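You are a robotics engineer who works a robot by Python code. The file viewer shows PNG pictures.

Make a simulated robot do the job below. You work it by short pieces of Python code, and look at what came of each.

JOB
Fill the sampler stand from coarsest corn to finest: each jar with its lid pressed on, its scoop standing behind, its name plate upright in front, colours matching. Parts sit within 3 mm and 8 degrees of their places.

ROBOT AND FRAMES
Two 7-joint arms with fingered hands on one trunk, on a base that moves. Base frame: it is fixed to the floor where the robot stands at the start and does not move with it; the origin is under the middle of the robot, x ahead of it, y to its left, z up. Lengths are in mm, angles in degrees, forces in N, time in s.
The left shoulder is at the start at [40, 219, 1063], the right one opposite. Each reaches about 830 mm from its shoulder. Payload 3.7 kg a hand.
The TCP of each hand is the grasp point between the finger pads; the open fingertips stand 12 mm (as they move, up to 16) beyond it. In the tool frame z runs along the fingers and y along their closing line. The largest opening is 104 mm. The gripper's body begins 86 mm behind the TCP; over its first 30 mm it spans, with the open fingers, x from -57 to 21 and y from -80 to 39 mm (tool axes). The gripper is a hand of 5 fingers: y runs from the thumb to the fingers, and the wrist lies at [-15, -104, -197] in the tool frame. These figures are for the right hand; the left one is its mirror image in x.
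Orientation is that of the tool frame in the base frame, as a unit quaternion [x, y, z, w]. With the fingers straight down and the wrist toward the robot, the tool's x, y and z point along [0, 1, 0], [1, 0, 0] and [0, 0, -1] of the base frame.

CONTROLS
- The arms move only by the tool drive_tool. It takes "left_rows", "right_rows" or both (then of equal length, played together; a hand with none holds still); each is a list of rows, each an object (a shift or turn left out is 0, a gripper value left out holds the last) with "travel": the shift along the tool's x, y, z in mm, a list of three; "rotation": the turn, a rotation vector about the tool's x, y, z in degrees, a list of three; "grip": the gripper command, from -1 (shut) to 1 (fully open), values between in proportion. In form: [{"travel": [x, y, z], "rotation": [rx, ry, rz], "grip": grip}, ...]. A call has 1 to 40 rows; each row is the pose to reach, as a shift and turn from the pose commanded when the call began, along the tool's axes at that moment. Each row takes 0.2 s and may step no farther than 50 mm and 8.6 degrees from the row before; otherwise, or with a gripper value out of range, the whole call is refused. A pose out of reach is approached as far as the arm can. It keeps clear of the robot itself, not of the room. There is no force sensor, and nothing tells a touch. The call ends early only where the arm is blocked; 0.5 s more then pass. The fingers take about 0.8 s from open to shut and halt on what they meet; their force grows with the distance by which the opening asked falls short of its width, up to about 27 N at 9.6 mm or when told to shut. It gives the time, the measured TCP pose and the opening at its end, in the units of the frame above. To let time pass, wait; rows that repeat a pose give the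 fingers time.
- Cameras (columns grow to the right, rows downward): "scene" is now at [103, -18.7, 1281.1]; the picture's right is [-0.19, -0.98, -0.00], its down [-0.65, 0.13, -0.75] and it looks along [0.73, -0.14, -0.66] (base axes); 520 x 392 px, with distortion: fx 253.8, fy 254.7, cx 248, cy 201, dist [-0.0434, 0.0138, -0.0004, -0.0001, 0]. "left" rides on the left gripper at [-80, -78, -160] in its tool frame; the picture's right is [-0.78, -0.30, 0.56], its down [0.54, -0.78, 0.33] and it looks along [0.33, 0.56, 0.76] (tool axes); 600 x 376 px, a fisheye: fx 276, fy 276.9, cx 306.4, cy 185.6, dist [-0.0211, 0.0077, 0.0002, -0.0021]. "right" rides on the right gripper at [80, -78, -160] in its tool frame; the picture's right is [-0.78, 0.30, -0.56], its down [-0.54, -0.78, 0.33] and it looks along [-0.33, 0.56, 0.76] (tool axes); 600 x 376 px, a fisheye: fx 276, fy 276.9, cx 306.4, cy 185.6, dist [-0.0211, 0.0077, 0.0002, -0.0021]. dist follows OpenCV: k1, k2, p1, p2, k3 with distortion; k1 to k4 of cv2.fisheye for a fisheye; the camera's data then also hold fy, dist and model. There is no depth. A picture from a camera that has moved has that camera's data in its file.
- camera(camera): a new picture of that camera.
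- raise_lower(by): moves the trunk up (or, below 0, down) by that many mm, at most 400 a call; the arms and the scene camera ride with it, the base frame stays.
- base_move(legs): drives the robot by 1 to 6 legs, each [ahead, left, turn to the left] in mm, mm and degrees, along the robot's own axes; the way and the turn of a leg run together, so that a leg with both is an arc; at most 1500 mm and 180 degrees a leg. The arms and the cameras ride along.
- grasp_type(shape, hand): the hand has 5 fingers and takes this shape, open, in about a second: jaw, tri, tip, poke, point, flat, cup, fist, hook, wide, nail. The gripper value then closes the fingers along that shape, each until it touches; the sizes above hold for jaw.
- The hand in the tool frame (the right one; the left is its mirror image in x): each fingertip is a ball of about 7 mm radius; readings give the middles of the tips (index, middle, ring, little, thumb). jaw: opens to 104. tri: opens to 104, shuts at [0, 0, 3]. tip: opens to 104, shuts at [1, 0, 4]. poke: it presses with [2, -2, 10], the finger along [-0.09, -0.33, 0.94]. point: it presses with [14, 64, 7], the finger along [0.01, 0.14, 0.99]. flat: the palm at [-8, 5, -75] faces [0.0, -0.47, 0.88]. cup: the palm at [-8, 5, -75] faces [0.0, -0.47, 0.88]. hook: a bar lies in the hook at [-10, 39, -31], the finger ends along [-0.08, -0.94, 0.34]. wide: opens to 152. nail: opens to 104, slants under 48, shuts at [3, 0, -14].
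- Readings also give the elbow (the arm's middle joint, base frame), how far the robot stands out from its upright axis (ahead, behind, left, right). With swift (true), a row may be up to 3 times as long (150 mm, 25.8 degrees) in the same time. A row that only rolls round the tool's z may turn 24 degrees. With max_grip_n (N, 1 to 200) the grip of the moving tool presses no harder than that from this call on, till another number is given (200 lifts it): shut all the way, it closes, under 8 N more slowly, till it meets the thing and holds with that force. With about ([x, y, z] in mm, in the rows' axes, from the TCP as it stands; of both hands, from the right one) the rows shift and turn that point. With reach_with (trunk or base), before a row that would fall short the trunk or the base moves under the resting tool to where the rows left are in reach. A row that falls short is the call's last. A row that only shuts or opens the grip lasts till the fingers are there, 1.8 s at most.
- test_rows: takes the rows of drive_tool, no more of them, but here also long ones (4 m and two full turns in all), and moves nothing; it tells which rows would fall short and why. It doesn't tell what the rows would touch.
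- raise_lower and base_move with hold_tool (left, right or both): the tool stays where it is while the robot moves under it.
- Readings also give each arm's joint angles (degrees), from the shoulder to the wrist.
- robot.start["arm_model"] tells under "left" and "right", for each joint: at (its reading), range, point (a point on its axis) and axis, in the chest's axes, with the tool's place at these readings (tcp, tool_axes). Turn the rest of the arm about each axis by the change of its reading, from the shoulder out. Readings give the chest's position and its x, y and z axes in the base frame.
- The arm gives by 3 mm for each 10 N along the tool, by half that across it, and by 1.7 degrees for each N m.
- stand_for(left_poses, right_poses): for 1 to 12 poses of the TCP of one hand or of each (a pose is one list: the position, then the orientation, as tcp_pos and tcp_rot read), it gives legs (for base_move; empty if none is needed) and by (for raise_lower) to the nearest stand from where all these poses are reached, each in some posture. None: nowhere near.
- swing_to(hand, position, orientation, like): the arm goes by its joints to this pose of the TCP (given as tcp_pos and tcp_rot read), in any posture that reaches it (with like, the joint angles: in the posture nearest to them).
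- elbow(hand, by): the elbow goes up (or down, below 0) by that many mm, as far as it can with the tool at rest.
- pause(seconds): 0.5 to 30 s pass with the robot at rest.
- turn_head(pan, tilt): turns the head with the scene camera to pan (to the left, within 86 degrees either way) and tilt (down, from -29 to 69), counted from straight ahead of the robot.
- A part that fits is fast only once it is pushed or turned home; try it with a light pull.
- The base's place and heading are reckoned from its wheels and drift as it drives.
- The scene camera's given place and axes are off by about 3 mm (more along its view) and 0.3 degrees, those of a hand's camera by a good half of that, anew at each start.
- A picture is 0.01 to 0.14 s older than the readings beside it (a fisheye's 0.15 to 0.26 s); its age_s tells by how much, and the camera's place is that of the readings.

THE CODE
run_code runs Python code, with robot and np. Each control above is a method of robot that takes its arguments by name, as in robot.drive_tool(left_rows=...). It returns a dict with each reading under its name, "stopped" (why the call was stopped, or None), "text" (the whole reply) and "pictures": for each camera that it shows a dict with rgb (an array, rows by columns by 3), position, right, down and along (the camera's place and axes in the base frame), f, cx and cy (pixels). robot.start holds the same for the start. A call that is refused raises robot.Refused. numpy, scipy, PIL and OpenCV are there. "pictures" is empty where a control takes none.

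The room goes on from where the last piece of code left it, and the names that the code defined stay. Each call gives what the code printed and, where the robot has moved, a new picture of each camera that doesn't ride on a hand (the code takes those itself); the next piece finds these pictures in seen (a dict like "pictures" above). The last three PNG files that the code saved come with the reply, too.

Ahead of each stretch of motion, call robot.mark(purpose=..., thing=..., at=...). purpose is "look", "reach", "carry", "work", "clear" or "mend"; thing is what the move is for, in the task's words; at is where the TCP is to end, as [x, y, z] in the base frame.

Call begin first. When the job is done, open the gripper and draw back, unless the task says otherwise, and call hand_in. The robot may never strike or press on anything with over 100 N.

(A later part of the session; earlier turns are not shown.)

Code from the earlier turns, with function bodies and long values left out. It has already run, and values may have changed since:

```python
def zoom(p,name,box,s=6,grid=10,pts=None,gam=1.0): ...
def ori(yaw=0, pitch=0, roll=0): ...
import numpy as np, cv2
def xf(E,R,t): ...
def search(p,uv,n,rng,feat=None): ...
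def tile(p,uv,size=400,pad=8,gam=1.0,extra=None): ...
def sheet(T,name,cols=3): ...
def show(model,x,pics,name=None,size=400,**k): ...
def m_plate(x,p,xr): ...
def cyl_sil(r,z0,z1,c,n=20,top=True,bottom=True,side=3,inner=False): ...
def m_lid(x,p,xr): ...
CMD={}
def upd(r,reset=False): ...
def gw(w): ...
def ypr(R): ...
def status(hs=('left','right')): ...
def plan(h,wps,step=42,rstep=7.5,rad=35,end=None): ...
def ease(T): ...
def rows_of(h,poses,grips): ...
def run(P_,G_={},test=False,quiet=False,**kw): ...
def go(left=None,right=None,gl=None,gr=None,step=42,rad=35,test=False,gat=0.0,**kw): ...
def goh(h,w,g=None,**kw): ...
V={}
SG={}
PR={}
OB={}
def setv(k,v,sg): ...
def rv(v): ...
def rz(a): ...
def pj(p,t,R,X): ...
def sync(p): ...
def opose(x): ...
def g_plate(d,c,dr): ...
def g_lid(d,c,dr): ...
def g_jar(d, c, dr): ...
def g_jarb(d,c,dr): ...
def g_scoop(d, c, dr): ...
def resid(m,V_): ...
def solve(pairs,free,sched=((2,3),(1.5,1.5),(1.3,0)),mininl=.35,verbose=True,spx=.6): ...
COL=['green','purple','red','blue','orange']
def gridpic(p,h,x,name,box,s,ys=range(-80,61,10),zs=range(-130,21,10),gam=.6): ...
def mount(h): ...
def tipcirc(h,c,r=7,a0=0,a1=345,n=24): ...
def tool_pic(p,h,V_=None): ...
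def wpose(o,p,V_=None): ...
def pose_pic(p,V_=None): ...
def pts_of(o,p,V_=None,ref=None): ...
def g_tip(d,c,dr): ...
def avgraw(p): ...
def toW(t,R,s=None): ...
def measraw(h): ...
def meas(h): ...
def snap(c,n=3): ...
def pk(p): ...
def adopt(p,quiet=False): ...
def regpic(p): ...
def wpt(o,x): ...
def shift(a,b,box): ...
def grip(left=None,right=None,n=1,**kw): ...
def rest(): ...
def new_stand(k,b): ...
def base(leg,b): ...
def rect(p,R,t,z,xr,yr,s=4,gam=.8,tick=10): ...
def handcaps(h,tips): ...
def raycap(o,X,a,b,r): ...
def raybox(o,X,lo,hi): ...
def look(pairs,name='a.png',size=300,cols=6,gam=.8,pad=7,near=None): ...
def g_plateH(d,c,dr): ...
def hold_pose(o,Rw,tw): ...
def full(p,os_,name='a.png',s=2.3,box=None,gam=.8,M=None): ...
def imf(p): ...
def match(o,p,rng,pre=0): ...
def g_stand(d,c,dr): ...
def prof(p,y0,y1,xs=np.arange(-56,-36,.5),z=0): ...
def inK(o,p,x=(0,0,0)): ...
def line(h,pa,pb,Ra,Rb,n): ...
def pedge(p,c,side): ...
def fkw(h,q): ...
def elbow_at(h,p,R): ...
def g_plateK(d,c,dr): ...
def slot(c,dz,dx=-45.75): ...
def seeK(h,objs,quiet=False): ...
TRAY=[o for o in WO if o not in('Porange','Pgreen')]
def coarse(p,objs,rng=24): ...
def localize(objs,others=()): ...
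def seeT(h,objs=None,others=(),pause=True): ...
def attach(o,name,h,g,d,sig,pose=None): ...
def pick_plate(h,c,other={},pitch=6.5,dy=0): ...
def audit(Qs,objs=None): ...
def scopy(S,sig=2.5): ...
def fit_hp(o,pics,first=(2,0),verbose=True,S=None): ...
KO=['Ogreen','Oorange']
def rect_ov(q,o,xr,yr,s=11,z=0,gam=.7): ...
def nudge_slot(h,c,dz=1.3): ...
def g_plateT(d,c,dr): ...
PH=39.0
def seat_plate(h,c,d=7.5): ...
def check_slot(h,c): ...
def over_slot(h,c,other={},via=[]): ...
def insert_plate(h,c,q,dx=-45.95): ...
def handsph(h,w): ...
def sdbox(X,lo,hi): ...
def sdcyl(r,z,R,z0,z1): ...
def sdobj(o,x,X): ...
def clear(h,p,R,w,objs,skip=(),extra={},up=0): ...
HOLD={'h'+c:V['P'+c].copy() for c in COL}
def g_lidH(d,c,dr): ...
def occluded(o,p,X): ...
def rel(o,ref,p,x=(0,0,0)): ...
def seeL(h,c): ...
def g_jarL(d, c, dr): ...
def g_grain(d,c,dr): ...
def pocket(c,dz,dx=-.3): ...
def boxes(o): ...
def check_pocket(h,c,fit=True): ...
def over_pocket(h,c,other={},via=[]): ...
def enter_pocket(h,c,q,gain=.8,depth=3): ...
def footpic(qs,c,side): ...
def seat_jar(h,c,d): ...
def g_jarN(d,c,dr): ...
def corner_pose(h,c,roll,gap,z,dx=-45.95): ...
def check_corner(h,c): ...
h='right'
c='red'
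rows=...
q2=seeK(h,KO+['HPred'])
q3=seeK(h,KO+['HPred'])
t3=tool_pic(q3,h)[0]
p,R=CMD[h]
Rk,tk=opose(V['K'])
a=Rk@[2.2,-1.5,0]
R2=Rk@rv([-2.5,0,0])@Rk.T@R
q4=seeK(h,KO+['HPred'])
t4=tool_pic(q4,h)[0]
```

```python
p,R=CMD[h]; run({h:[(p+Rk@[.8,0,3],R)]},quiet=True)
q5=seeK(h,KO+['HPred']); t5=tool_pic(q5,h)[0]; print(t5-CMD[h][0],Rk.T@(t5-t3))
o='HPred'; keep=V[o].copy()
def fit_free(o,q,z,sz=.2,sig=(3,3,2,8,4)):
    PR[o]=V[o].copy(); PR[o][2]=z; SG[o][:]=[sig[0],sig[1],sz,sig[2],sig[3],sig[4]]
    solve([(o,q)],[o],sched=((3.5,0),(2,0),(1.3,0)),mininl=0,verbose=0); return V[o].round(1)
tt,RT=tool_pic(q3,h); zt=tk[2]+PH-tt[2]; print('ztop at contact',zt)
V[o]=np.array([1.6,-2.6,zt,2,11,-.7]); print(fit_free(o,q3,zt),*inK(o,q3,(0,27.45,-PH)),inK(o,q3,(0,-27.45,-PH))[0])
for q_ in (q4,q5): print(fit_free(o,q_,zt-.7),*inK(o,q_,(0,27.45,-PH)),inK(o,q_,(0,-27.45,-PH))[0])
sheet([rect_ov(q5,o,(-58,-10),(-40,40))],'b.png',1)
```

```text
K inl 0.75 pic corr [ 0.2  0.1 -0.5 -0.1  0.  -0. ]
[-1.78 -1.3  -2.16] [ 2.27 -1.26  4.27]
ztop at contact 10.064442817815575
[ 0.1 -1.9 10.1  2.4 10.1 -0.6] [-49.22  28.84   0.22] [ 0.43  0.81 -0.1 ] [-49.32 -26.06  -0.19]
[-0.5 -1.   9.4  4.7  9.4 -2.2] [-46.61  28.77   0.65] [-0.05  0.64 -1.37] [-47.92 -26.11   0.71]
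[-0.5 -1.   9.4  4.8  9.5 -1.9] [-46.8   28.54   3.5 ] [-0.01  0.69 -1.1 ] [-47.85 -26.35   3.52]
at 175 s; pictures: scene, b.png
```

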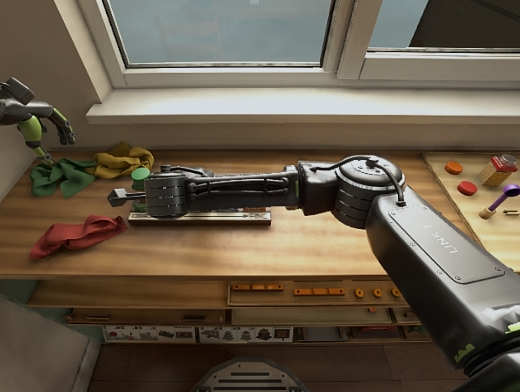

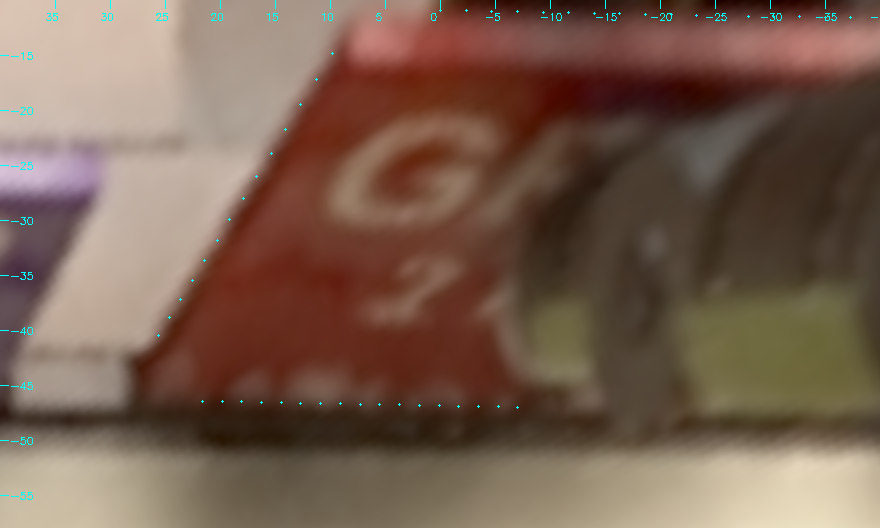

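```python
adopt(q5); ZT=V[o][2]
def check_corner(h,c,zt):
    o='HP'+c; sd=1 if h=='right' else -1; q=seeK(h,KO+[o]); adopt(q); fit_free(o,q,zt,sig=(1,1,.6,3,1.5)); b,a=inK(o,q,(0,sd*27.45,-PH)); y0=(2-COL.index(c))*68.
    print('corner x err %.1f gap %.1f z %.1f'%(b[0]+45.95,28.4-sd*(b[1]-y0),b[2]),a.round(1))
    sheet([rect_ov(q,o,(-58,-15),(y0-40,y0+40))],'b.png',1); return q
run({h:[corner_pose(h,c,1.5,1.5,2.8),corner_pose(h,c,3,2.2,1.5)]},quiet=True)
q=check_corner(h,c,ZT)
```

```text
right true tcp [534.6 422.1 883.6] ypr [-1.1  8.9 -4.8] vs cmd [-1.8 -1.3 -2.2] [-0.2  0.2 -0.1]
  K inl 0.72 pic corr [-0.1  0.6 -0.2 -0.1 -0.  -0.1]
right true tcp [536.  421.8 883.8] ypr [ 0.1  9.8 -7.9] vs cmd [0.4 0.4 0.8] [ 0.  -0.4 -0.3]
corner x err 1.6 gap 1.8 z 2.7 [-2.4 -1.1 -1.2]
at 177 s; pictures: scene, b.png
```

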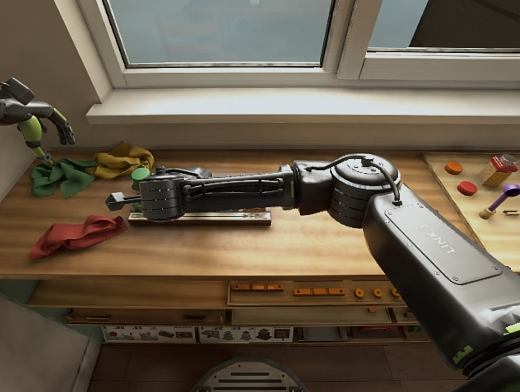

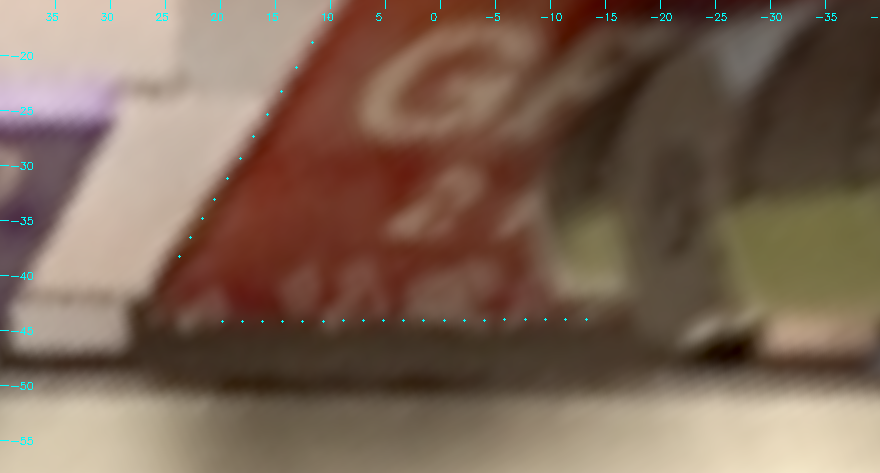

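```python
p,R=CMD[h]; a=Rk@[-.85,0,0]; R2=rz(.7)@R
run({h:[(p+a+[0,0,-1],R2),(p+a+[0,0,-4.7],R2)]},quiet=True)
q2=seeK(h,KO+['HPred']); print(tool_pic(q2,h)[0]-CMD[h][0]); print(V[o].round(1)); keep=V[o].copy()
sheet([rect_ov(q2,'HPred',(-58,-10),(-40,40))],'b.png',1)
```

```text
K inl 0.75 pic corr [-0.4 -0.  -0.4 -0.  -0.  -0. ]
[ 0.32 -0.24  3.39]
[-0.5 -1.5  9.4  5.3  8.7 -2.8]
at 178 s; pictures: scene, b.png
```

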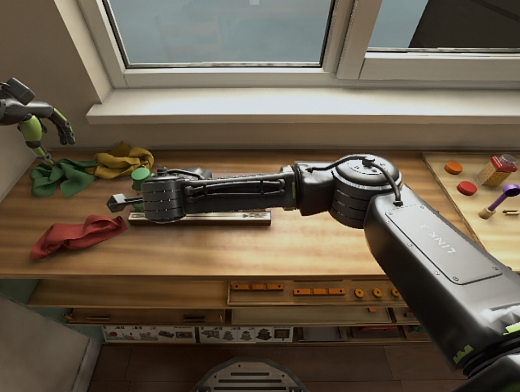

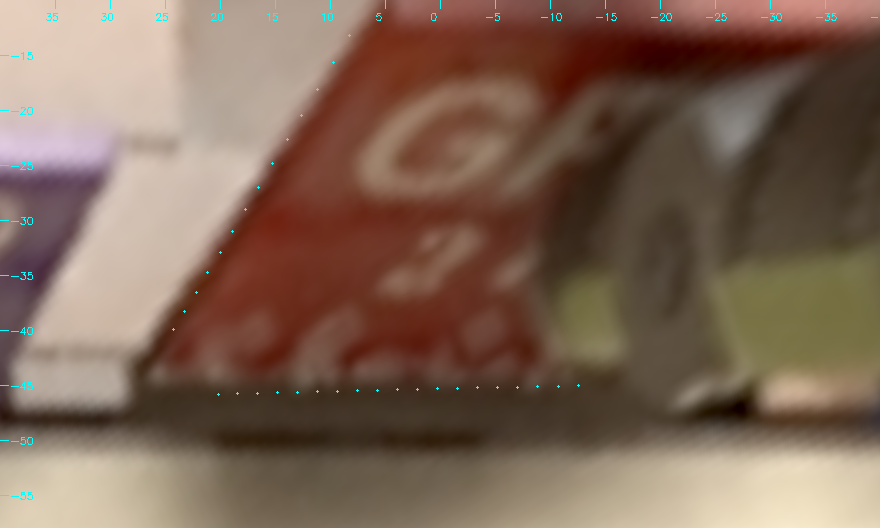

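```python
p,R=CMD[h]; t2=tool_pic(q2,h)[0]
run({h:[(p+Rk@[-1,0,1.3],R),(p+Rk@[-2.2,0,1.3],R),(p+Rk@[-3.4,0,1.3],R)]},quiet=True)
q3=seeK(h,KO+['HPred']); print(tool_pic(q3,h)[0]-CMD[h][0],Rk.T@(tool_pic(q3,h)[0]-t2))
sheet([rect_ov(q3,'HPred',(-58,-10),(-40,40))],'b.png',1)
```

```text
K inl 0.76 pic corr [-0.3  0.3 -0.6 -0.1 -0.  -0. ]
[0.41 0.07 1.87] [-3.32  0.32 -0.22]
at 179 s; pictures: scene, b.png
```

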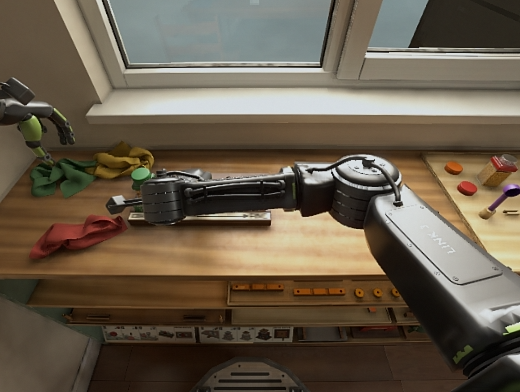

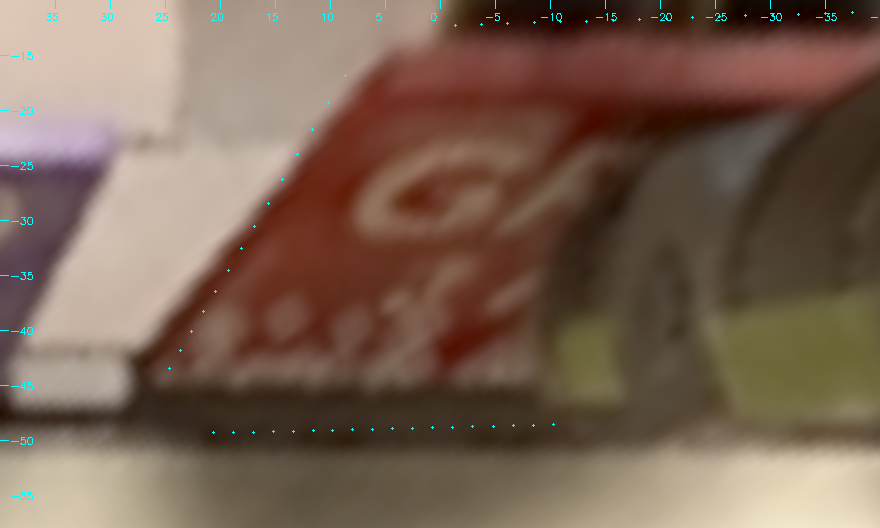

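```python
p,R=CMD[h]; t3=tool_pic(q3,h)[0]
run({h:[(p+[0,0,.6],R),(p+[0,0,1.2],R),(p+[0,0,1.8],R)]},quiet=True)
q4=seeK(h,KO+['HPred']); print(tool_pic(q4,h)[0]-CMD[h][0],Rk.T@(tool_pic(q4,h)[0]-t3))
sheet([rect_ov(q4,'HPred',(-58,-10),(-40,40))],'b.png',1)
```

```text
K inl 0.76 pic corr [-0.3  0.3 -0.5 -0.1 -0.   0. ]
[ 0.39 -0.17  0.39] [-0.01 -0.25  0.32]
at 181 s; pictures: scene, b.png
```

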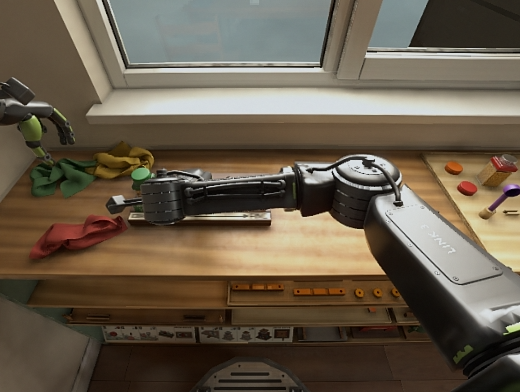

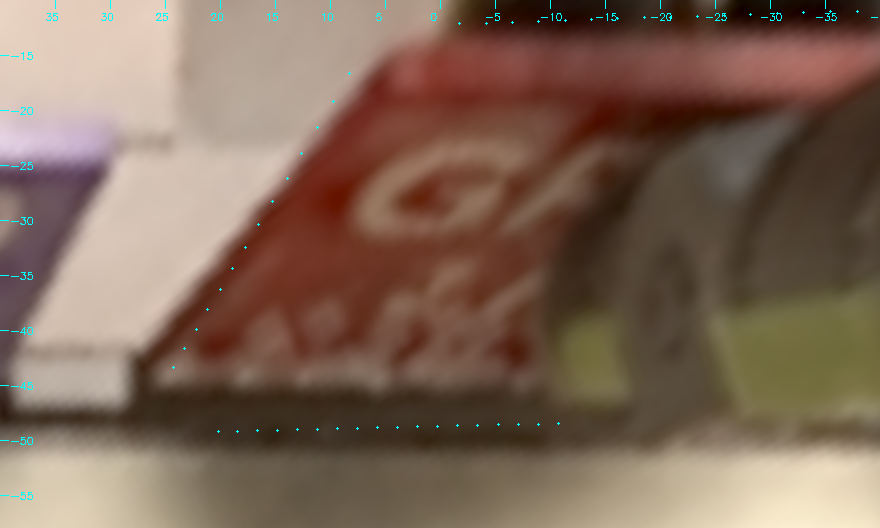

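```python
p,R=CMD[h]; t4=tool_pic(q4,h)[0]
run({h:[(p+[0,0,.9],R),(p+[0,0,1.7],R),(p+[0,0,2.5],R)]},quiet=True)
q5=seeK(h,KO+['HPred']); print(tool_pic(q5,h)[0]-CMD[h][0],Rk.T@(tool_pic(q5,h)[0]-t4))
sheet([rect_ov(q5,'HPred',(-58,-10),(-40,40))],'b.png',1)
```

```text
K inl 0.83 pic corr [-0.3  1.1  0.  -0.2  0.   0. ]
[ 0.41 -0.76 -0.06] [ 0.04 -0.58  2.06]
at 182 s; pictures: scene, b.png
```

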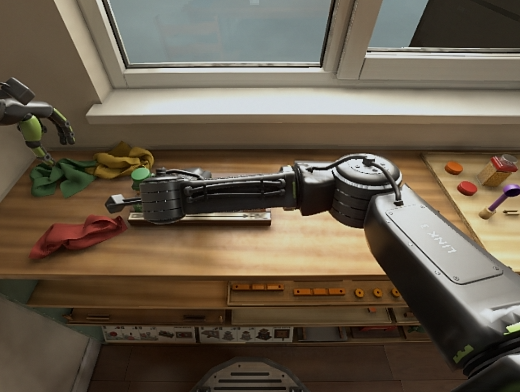

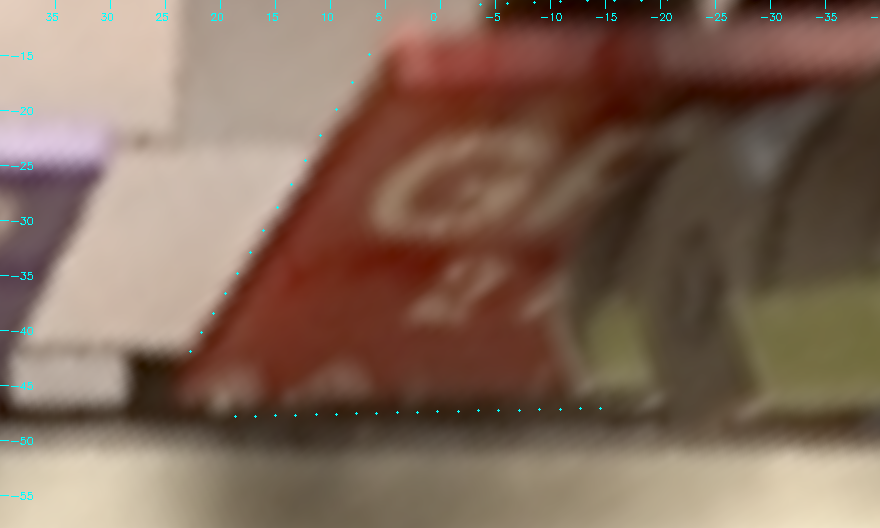

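```python
p,R=CMD[h]; t5=tool_pic(q5,h)[0]
run({h:[(p+Rk@[0,2.5,0],R),(p+Rk@[0,2.5,-2],R),(p+Rk@[0,2.5,-4],R)]},quiet=True)
q6=seeK(h,KO+['HPred']); print(tool_pic(q6,h)[0]-CMD[h][0],Rk.T@(tool_pic(q6,h)[0]-t5))
sheet([rect_ov(q6,'HPred',(-58,-10),(-40,40))],'b.png',1)
```

```text
K inl 0.76 pic corr [-0.1  0.4  0.4 -0.1 -0.  -0.1]
[0.85 0.35 0.41] [ 0.4   3.62 -3.54]
at 184 s; pictures: scene, b.png
```

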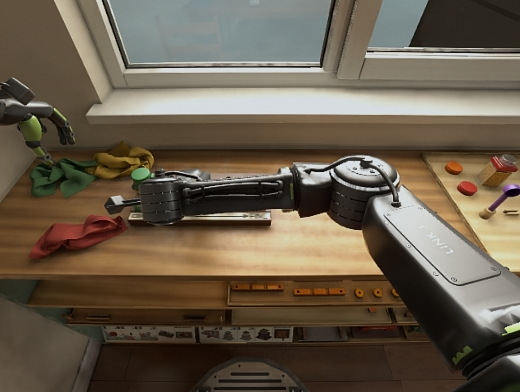

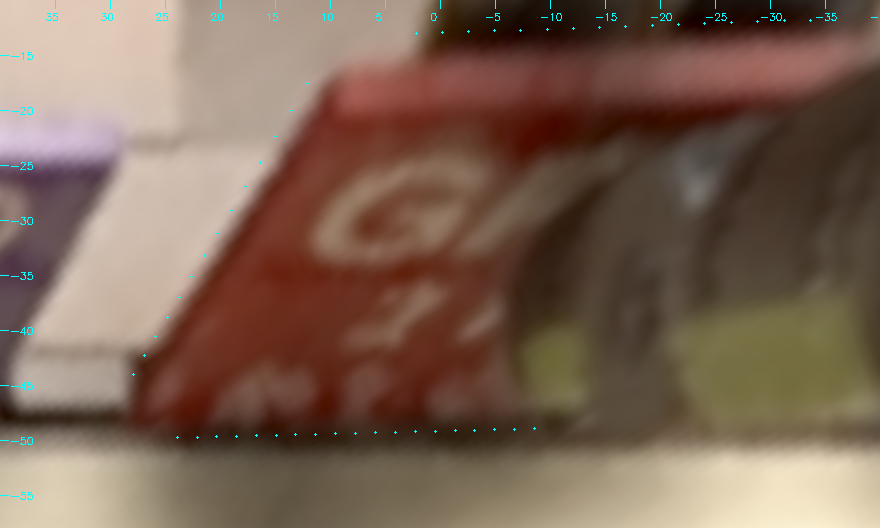

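```python
p,R=CMD[h]; t6=tool_pic(q6,h)[0]
run({h:[(p+Rk@[0,.3,-2.5],R),(p+Rk@[0,.3,-5],R)]},quiet=True)
q7=seeK(h,KO+['HPred']); print(tool_pic(q7,h)[0]-CMD[h][0],Rk.T@(tool_pic(q7,h)[0]-t6))
sheet([rect_ov(q7,'HPred',(-58,-10),(-40,40))],'b.png',1)
```

```text
K inl 0.77 pic corr [-0.   0.3  0.8 -0.1 -0.  -0. ]
[0.42 1.38 0.35] [-0.47  1.31 -5.06]
at 185 s; pictures: scene, b.png
```

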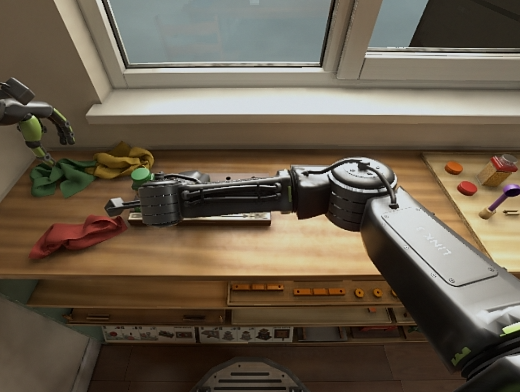

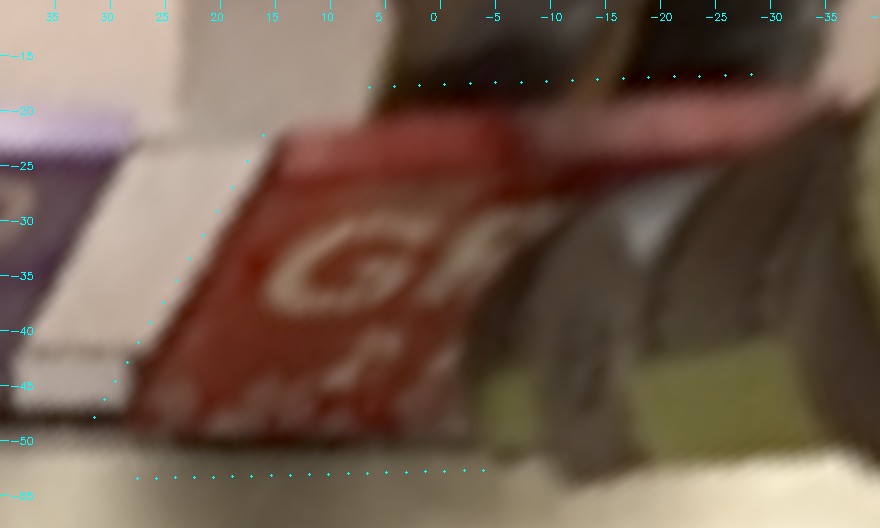

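```python
p,R=CMD[h]
run({h:[(p+Rk@[.6,-.6,-2],R),(p+Rk@[1.3,-1.5,-3.8],R)]})
robot.mark(purpose='clear',thing='red name plate',at=[520,230,1000]); grip(right=gw(18))
Rk,t_=slot('red',-12.5); OB['Ored']=(g_plateK,'d_plate'); setv('Ored',np.r_[t_,0,0,V['K'][5]],[2,2,2,.5,5,1.5]); KO.append('Ored'); Rk,tk=opose(V['K'])
p,R=CMD[h]
go(right=[(p+[0,0,45],R),([520,200,1000],ori(-2))],left=[([545,560,1020],ori(-2))],step=44,rad=25); rest()
def survey(objs=None):
    Q=[snap(c) for c in('scene','left','right')]; objs=objs or KO
    for q in Q: q['objs']=list(KO)
    solve([('K',q) for q in Q],[pk(q) for q in Q],sched=((2,3),(1.5,0),(1.3,0)),verbose=0,mininl=0)
    solve([(o,q) for o in objs for q in Q],objs,sched=((2.5,0),(2,0),(1.3,0)),mininl=0.25,verbose=0)
    for o in objs:
        b,a=inK(o,Q[0]); print(o,(b-[0,(2-COL.index(o[1:]))*68,0]).round(1),a.round(1))
    adopt(Q[1],True); adopt(Q[2],True); return Q
Q=survey()
sheet([full(Q[1],[],None,box=(300,110,570,320),s=3),full(Q[2],[],None,box=(10,40,280,250),s=3)],'a.png',2)
zoom(Q[0],'b.png',(110,150,290,235),7,gam=.7)
```

```text
right tcp [532.2 425.9 872.4] ypr [ 1.2  9.9 -7.9] err [-0.9  2.7  0.5] [ 0.  -0.1  0.4] w 0.0 q [76, -7, -93, 86, 29, -94, 87] t 186.3
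right tcp [532.  426.  872.2] ypr [ 1.2  9.9 -7.9] err [-1.1  2.8  0.3] [ 0.  -0.1  0.4] w 18.4 q [76, -7, -93, 86, 29, -94, 87] t 187.6
  tips right [[8.9, 16.0, 4.3], [-7.0, 16.3, 3.7], [-0.2, -17.4, 3.5]]
left tcp [ 544.2  559.7 1019.6] ypr [-2.1  0.2  0.2] err [-0.8 -0.3 -0.4] [ 0.2 -0.2 -0.1] w 54.0 q [116, 64, -108, 116, 72, -68, 57] t 190.1
right tcp [522.  199.2 999.5] ypr [-1.4 -0.2  0.3] err [ 2.  -0.8 -0.5] [0.3 0.2 0.6] w 18.3 q [80, 35, -69, 116, 53, -97, 71] t 190.1
Ogreen [-44.5  -0.9  28.6] [-0.1  2.4  0. ]
Oorange [-42.6  -1.   20.6] [-0.1  7.4  0. ]
Opurple [-44.4   0.4  28.5] [0.2 0.1 0.4]
Oblue [-44.3   0.1  26.4] [0.  3.5 0.6]
Ngreen [ 0.9 -0.4 80.9] [-0.8  1.  -0.7]
Ored [-43.6   0.7  24.1] [0.1 2.6 0.1]
at 191 s; pictures: scene, a.png, b.png
```

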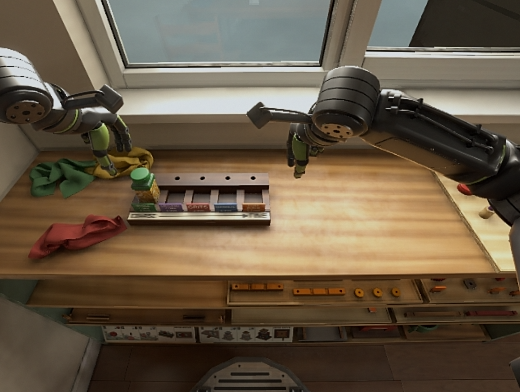

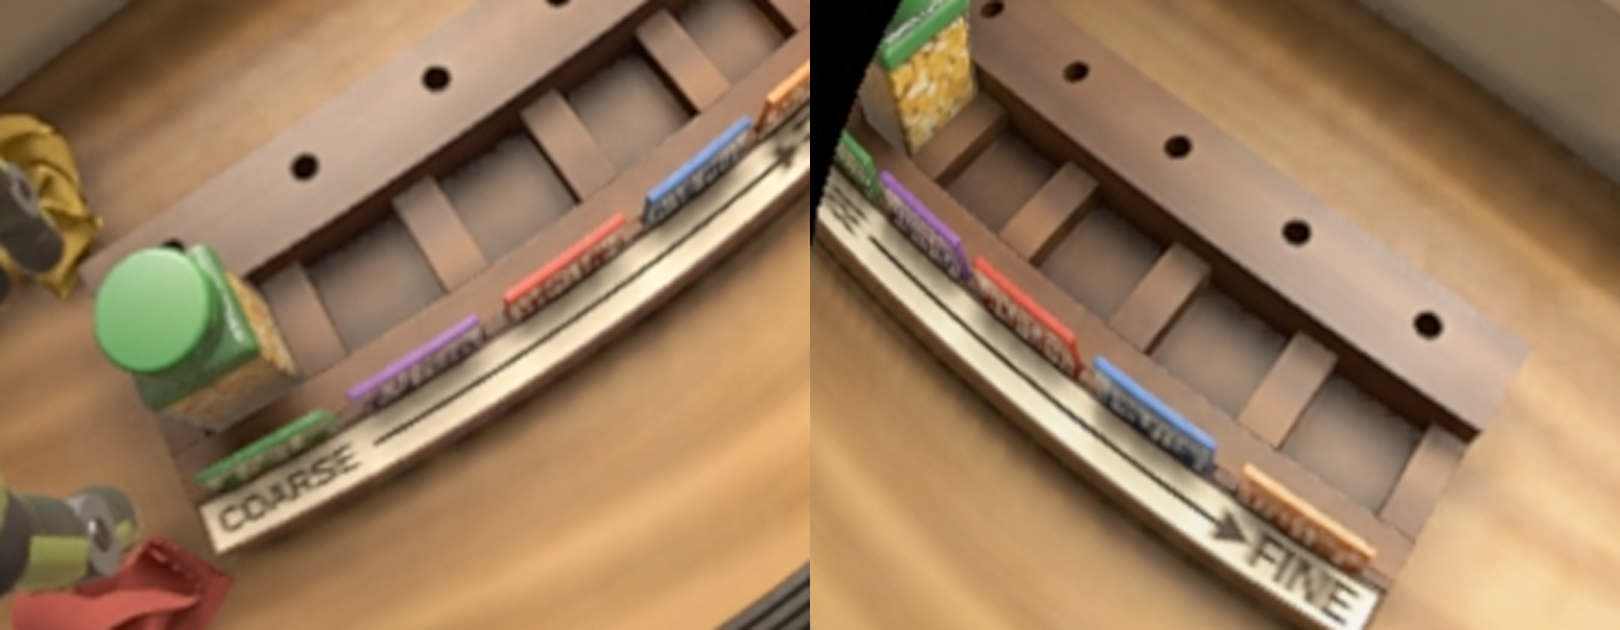

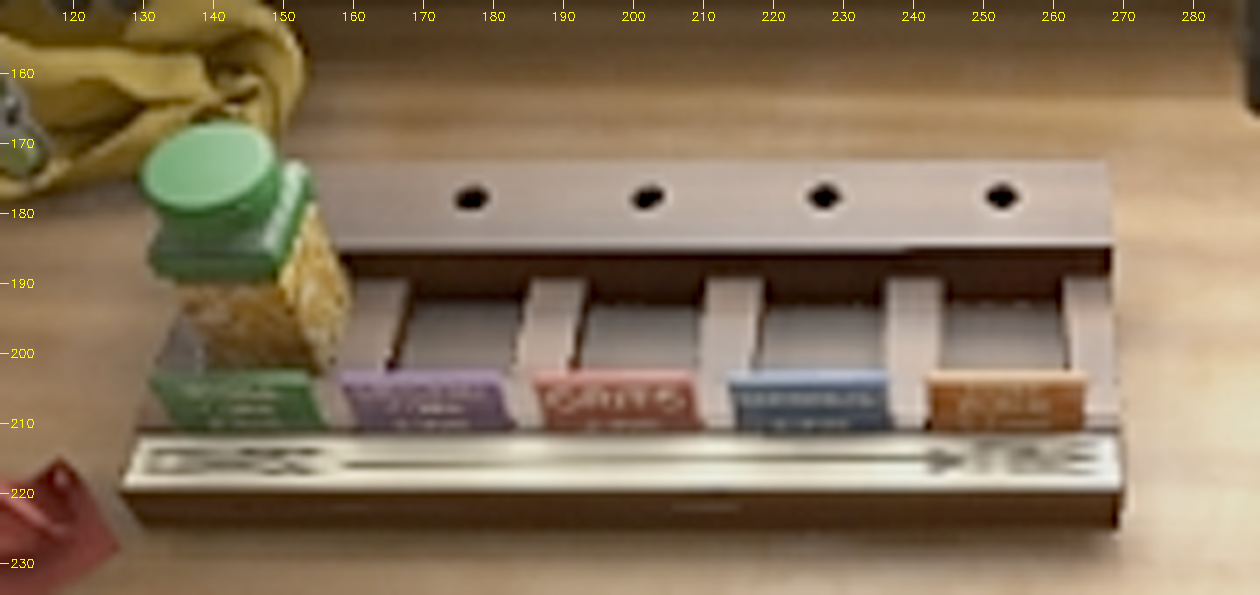

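```python
robot.mark(purpose='reach',thing='purple lid',at=[520,-260,1020])
base([2,-835,0],[500,-520,0])
Q=localize(TRAY); print(CMD['left'][0],CMD['right'][0]); print(audit(Q))
for h,c,ys in(('left','purple',(-45,-59,-70)),('right','red',(20,35,45,55))):
    for y in ys: print(h,c,y,clear(h,np.r_[V['L'+c][:2],842.6],ori(y),53,TRAY,['L'+c],HOLD,up=120),elbow_at(h,np.r_[V['L'+c][:2],842.6],ori(y))[:2])
for h,c,y in(('left','purple',-59),('right','red',-11.5),('right','red',5)): print(h,c,y,clear(h,np.r_[V['J'+c][:2],918],ori(y),43,TRAY,['J'+c],HOLD,up=120),elbow_at(h,np.r_[V['J'+c][:2],918],ori(y))[:2])
```

```text
[14.6, -510.6, -0.6] 195.2
coarse [ 4.8  4.   0.  -0.5] s7 [ 4.  -0.9 -0.5] pairs 24 inl 0.94 [[-1.1, 0.2, 0.3, 0.0, 0.0, -0.0], [0.2, -0.2, -0.7, 0.0, 0.2, -0.1], [0.4, 0.2, 0.5, -0.1, -0.1, -0.0]]
[ 512.96 -242.9  1019.65] [ 500.21 -605.81  998.41]
{'Sgreen': 1.0, 'Lpurple': 1.0, 'Jpurple': 0.99, 'Spurple': 0.87, 'Lred': 1.0, 'Jred': 0.97, 'Sred': 0.95, 'Lblue': 1.0, 'Jblue': 0.96, 'Sblue': 0.95, 'Lorange': 1.0, 'Jorange': 0.74, 'Sorange': 1.0}
left purple -45 (18.6, 'Sgreen') (array([ 75., -17., -81.,  31.,  68., -48.,   5.]), np.float64(0.0))
left purple -59 (23.3, 'Sgreen') (array([ 76., -23., -75.,  15.,  83., -49., -28.]), np.float64(0.1))
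left purple -70 (24.6, 'Sgreen') (array([ 78., -23., -89.,  12., 108., -50., -45.]), np.float64(8.3))
right red 20 (7.3, 'Jred') (array([ 74., -17., -85.,  46.,  44., -60.,  51.]), np.float64(0.0))
right red 35 (11.3, 'Jred') (array([ 74., -14., -83.,  46.,  53., -53.,  31.]), np.float64(0.0))
right red 45 (15.6, 'Jred') (array([ 74., -13., -82.,  44.,  62., -50.,  15.]), np.float64(0.0))
right red 55 (19.8, 'Jred') (array([ 74., -14., -81.,  39.,  72., -49.,  -3.]), np.float64(0.0))
left purple -59 (29.6, 'sill') (array([ 78.,   8., -73.,  58.,  80., -60., -13.]), np.float64(0.0))
right red -11.5 (58.8, 'sill') (array([ 86., -12., -89.,  52.,  49., -80.,  79.]), np.float64(0.0))
right red 5 (58.9, 'sill') (array([ 84.,  -6., -87.,  59.,  50., -72.,  64.]), np.float64(0.0))
at 196 s; pictures: scene
```

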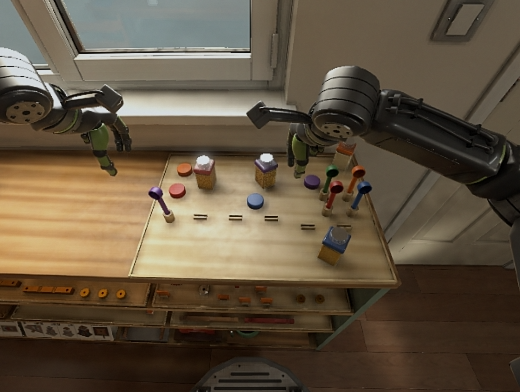

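```python
import inspect
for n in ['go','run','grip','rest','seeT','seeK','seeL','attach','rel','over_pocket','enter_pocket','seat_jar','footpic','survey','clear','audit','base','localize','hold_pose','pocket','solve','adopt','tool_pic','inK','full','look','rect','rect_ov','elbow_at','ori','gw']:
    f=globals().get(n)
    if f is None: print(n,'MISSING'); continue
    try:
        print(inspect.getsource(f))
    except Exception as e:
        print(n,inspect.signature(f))
status()
```

```text
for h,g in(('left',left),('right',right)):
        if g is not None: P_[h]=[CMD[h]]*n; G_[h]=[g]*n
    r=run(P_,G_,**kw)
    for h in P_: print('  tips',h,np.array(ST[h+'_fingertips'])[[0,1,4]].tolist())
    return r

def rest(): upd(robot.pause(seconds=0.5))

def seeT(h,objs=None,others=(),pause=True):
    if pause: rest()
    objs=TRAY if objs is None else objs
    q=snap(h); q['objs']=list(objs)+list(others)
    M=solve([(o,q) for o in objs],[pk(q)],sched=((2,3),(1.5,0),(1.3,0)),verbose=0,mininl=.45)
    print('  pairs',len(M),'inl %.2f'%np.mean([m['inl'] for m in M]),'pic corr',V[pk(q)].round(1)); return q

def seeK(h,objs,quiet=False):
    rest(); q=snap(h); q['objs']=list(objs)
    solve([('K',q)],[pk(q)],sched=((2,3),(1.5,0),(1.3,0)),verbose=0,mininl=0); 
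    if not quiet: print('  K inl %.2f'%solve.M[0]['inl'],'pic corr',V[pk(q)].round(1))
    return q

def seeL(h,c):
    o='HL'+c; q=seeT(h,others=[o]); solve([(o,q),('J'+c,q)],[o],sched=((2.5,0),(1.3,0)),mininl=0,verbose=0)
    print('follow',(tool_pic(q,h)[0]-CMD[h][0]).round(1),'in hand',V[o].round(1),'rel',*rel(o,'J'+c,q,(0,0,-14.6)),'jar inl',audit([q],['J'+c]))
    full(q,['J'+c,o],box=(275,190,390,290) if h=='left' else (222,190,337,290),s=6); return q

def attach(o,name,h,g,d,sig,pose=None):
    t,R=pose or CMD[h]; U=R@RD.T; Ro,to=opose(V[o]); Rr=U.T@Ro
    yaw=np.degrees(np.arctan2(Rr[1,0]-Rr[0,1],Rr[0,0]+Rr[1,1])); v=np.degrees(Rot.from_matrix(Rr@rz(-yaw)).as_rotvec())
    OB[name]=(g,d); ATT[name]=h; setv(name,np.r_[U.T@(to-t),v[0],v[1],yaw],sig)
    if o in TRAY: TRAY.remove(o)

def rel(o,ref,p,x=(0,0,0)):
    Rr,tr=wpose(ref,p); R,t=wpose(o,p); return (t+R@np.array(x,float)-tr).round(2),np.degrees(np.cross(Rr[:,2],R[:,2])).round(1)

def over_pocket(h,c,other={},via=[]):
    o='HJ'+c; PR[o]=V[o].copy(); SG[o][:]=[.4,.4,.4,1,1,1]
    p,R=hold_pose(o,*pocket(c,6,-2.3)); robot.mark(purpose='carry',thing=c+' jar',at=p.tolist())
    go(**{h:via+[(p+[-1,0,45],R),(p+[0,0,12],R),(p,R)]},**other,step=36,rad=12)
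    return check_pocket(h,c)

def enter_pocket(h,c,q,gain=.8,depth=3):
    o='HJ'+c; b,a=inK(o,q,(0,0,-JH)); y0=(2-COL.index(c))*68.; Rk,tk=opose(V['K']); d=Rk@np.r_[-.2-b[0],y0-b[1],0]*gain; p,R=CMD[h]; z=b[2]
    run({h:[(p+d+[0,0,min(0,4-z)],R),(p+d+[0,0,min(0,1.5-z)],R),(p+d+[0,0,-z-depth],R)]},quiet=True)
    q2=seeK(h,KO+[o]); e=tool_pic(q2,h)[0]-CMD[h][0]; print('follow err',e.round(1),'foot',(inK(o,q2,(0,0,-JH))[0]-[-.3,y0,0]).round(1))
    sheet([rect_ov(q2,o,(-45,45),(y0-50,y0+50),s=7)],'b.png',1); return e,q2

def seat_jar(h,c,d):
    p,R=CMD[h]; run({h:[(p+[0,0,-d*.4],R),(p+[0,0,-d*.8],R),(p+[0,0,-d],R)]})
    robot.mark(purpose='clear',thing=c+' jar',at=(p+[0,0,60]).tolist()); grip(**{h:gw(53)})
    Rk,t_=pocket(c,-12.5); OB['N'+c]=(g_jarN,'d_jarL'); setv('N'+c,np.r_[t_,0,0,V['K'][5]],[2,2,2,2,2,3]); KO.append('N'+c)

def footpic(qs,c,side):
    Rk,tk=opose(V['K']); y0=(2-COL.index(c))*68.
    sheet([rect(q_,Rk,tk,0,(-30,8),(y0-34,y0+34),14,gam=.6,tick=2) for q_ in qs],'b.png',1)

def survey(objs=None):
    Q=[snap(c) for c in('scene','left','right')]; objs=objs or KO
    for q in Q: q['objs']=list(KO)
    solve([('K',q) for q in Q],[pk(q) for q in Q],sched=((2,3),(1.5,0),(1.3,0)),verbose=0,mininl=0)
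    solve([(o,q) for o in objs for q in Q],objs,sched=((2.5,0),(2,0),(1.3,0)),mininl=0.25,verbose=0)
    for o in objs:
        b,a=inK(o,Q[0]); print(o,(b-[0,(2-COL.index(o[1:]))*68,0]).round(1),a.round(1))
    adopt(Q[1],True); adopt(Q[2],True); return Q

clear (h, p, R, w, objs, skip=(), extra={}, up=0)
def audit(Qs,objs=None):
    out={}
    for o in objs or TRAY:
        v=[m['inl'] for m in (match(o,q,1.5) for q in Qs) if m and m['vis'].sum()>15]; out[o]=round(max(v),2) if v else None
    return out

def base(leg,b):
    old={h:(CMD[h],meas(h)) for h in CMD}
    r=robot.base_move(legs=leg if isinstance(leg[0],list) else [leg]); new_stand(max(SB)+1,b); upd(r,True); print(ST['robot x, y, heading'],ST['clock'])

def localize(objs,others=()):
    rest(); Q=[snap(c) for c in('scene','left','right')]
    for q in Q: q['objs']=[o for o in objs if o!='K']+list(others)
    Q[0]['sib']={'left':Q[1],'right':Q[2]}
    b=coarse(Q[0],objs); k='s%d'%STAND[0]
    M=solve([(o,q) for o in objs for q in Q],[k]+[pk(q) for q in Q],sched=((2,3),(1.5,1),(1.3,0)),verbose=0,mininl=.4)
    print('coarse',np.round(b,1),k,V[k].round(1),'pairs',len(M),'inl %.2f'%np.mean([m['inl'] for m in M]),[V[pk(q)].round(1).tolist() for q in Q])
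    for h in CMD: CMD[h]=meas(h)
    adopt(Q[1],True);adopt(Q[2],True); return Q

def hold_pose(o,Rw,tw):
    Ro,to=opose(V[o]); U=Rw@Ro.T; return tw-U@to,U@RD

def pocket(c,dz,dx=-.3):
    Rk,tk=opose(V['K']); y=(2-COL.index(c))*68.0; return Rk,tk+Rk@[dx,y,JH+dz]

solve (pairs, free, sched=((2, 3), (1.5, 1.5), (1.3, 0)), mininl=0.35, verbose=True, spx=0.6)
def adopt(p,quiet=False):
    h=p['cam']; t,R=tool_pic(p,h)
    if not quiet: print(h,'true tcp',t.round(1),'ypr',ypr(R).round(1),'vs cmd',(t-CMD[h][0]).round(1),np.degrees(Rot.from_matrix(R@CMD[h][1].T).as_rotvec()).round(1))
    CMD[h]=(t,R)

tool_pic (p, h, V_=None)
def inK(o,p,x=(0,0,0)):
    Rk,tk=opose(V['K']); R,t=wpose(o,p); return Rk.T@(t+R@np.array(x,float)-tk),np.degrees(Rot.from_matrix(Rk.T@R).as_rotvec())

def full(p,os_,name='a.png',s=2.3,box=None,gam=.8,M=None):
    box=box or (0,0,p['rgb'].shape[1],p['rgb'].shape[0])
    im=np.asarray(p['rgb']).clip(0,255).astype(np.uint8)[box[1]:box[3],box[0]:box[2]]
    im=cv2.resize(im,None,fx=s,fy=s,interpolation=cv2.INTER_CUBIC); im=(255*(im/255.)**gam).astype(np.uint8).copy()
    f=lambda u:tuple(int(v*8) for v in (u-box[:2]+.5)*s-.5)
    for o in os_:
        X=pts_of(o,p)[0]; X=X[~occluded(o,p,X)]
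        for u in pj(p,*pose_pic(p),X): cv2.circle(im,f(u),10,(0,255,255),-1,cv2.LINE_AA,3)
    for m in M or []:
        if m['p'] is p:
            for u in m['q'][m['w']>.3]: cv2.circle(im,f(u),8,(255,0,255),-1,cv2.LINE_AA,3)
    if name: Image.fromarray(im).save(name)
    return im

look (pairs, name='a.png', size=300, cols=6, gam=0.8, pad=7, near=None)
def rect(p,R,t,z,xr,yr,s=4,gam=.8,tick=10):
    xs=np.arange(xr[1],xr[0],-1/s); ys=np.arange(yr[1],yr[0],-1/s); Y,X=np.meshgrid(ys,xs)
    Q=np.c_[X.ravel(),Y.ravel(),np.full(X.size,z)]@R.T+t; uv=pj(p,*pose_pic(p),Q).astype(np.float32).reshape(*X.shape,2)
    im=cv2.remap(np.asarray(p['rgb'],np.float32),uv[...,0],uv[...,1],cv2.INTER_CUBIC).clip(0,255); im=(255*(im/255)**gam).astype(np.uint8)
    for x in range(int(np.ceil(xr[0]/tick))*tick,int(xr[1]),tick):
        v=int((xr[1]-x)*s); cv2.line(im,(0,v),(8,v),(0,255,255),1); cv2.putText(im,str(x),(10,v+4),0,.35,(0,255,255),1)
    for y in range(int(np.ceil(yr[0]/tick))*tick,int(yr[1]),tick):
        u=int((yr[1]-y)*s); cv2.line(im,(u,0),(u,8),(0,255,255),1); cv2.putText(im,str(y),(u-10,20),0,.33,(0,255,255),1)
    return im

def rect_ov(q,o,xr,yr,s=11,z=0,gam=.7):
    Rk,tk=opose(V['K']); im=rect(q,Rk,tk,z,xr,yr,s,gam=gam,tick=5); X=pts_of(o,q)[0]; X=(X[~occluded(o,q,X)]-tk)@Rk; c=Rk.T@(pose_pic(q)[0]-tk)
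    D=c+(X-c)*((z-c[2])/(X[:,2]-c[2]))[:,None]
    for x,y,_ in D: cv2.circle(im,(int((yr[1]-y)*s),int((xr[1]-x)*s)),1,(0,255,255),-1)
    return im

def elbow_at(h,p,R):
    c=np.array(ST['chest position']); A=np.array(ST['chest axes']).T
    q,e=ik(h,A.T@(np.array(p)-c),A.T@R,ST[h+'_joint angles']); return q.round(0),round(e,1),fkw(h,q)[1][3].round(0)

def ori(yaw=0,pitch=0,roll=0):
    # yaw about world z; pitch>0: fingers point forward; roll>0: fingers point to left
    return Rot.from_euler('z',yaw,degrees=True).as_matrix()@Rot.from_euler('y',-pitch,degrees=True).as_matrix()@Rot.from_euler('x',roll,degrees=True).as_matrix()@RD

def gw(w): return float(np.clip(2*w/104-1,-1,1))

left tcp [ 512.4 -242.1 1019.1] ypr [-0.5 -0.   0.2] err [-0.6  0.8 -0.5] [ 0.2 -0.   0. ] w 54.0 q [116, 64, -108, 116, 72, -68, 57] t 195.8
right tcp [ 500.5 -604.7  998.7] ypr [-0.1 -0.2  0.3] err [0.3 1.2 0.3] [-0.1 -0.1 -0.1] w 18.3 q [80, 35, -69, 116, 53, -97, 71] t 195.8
at 196 s; pictures: none, as the robot has not moved
```

```python
print(TRAY,KO,HOLD)
for o in TRAY: print(o,V[o].round(1))
full(Q[0],TRAY,'a.png',s=2.3); full(Q[1],[],'b.png',s=1.8); full(Q[2],[],'c.png',s=1.8)
```

```text
['Sgreen', 'Lpurple', 'Jpurple', 'Spurple', 'Lred', 'Jred', 'Sred', 'Lblue', 'Jblue', 'Sblue', 'Lorange', 'Jorange', 'Sorange'] ['Ogreen', 'Oorange', 'Opurple', 'Oblue', 'Ngreen', 'Ored'] {'hgreen': array([ 463.17, -741.82,  868.2 ,    0.  ,    0.  ,   -2.34]), 'hpurple': array([ 494.45, -563.46,  868.2 ,    0.  ,    0.  ,   -2.43]), 'hred': array([ 497.92, -473.63,  868.2 ,    0.  ,    0.  ,   -2.34]), 'hblue': array([ 466.92, -652.17,  868.2 ,    0.  ,    0.  ,   -2.41]), 'horange': array([ 499.33, -384.16,  868.2 ,    0.  ,    0.  ,   -1.87]), 'cgreen': array([ 560.69, -708.37,  931.28,   -0.32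,   -0.49,   -2.35]), 'cpurple': array([ 497.25, -306.62,  930.07,   -0.19,   -0.35,   -1.3 ]), 'cred': array([ 509.02, -706.67,  931.38,    0.07,   -0.48,   -2.1 ]), 'cblue': array([ 506.33, -770.06,  931.62,   -0.27,   -0.48,   -2.1 ]), 'corange': array([ 558.4 , -771.97,  931.17,   -0.74,   -0.73,   -1.08])}
Sgreen [ 560.7 -708.4  931.3   -0.3   -0.5   -2.4]
Lpurple [ 614.4 -687.2  844.6    0.     0.    -2. ]
Jpurple [ 622.  -554.8  921.4    0.     0.    30.9]
Spurple [ 497.2 -306.6  930.1   -0.2   -0.3   -1.3]
Lred [ 588.5 -311.6  843.6    0.     0.    -2. ]
Jred [ 616.6 -391.8  921.1    0.     0.   -11.5]
Sred [ 509.  -706.7  931.4    0.1   -0.5   -2.1]
Lblue [ 547.  -525.1  844.     0.     0.    -2. ]
Jblue [ 388.7 -688.   921.1    0.     0.   -33.7]
Sblue [ 506.3 -770.1  931.6   -0.3   -0.5   -2.1]
Lorange [ 671.4 -319.5  843.4    0.     0.    -2. ]
Jorange [ 689.8 -787.8  921.1    0.     0.   -30.5]
Sorange [ 558.4 -772.   931.2   -0.7   -0.7   -1.1]
at 196 s; pictures: a.png, b.png, c.png
```

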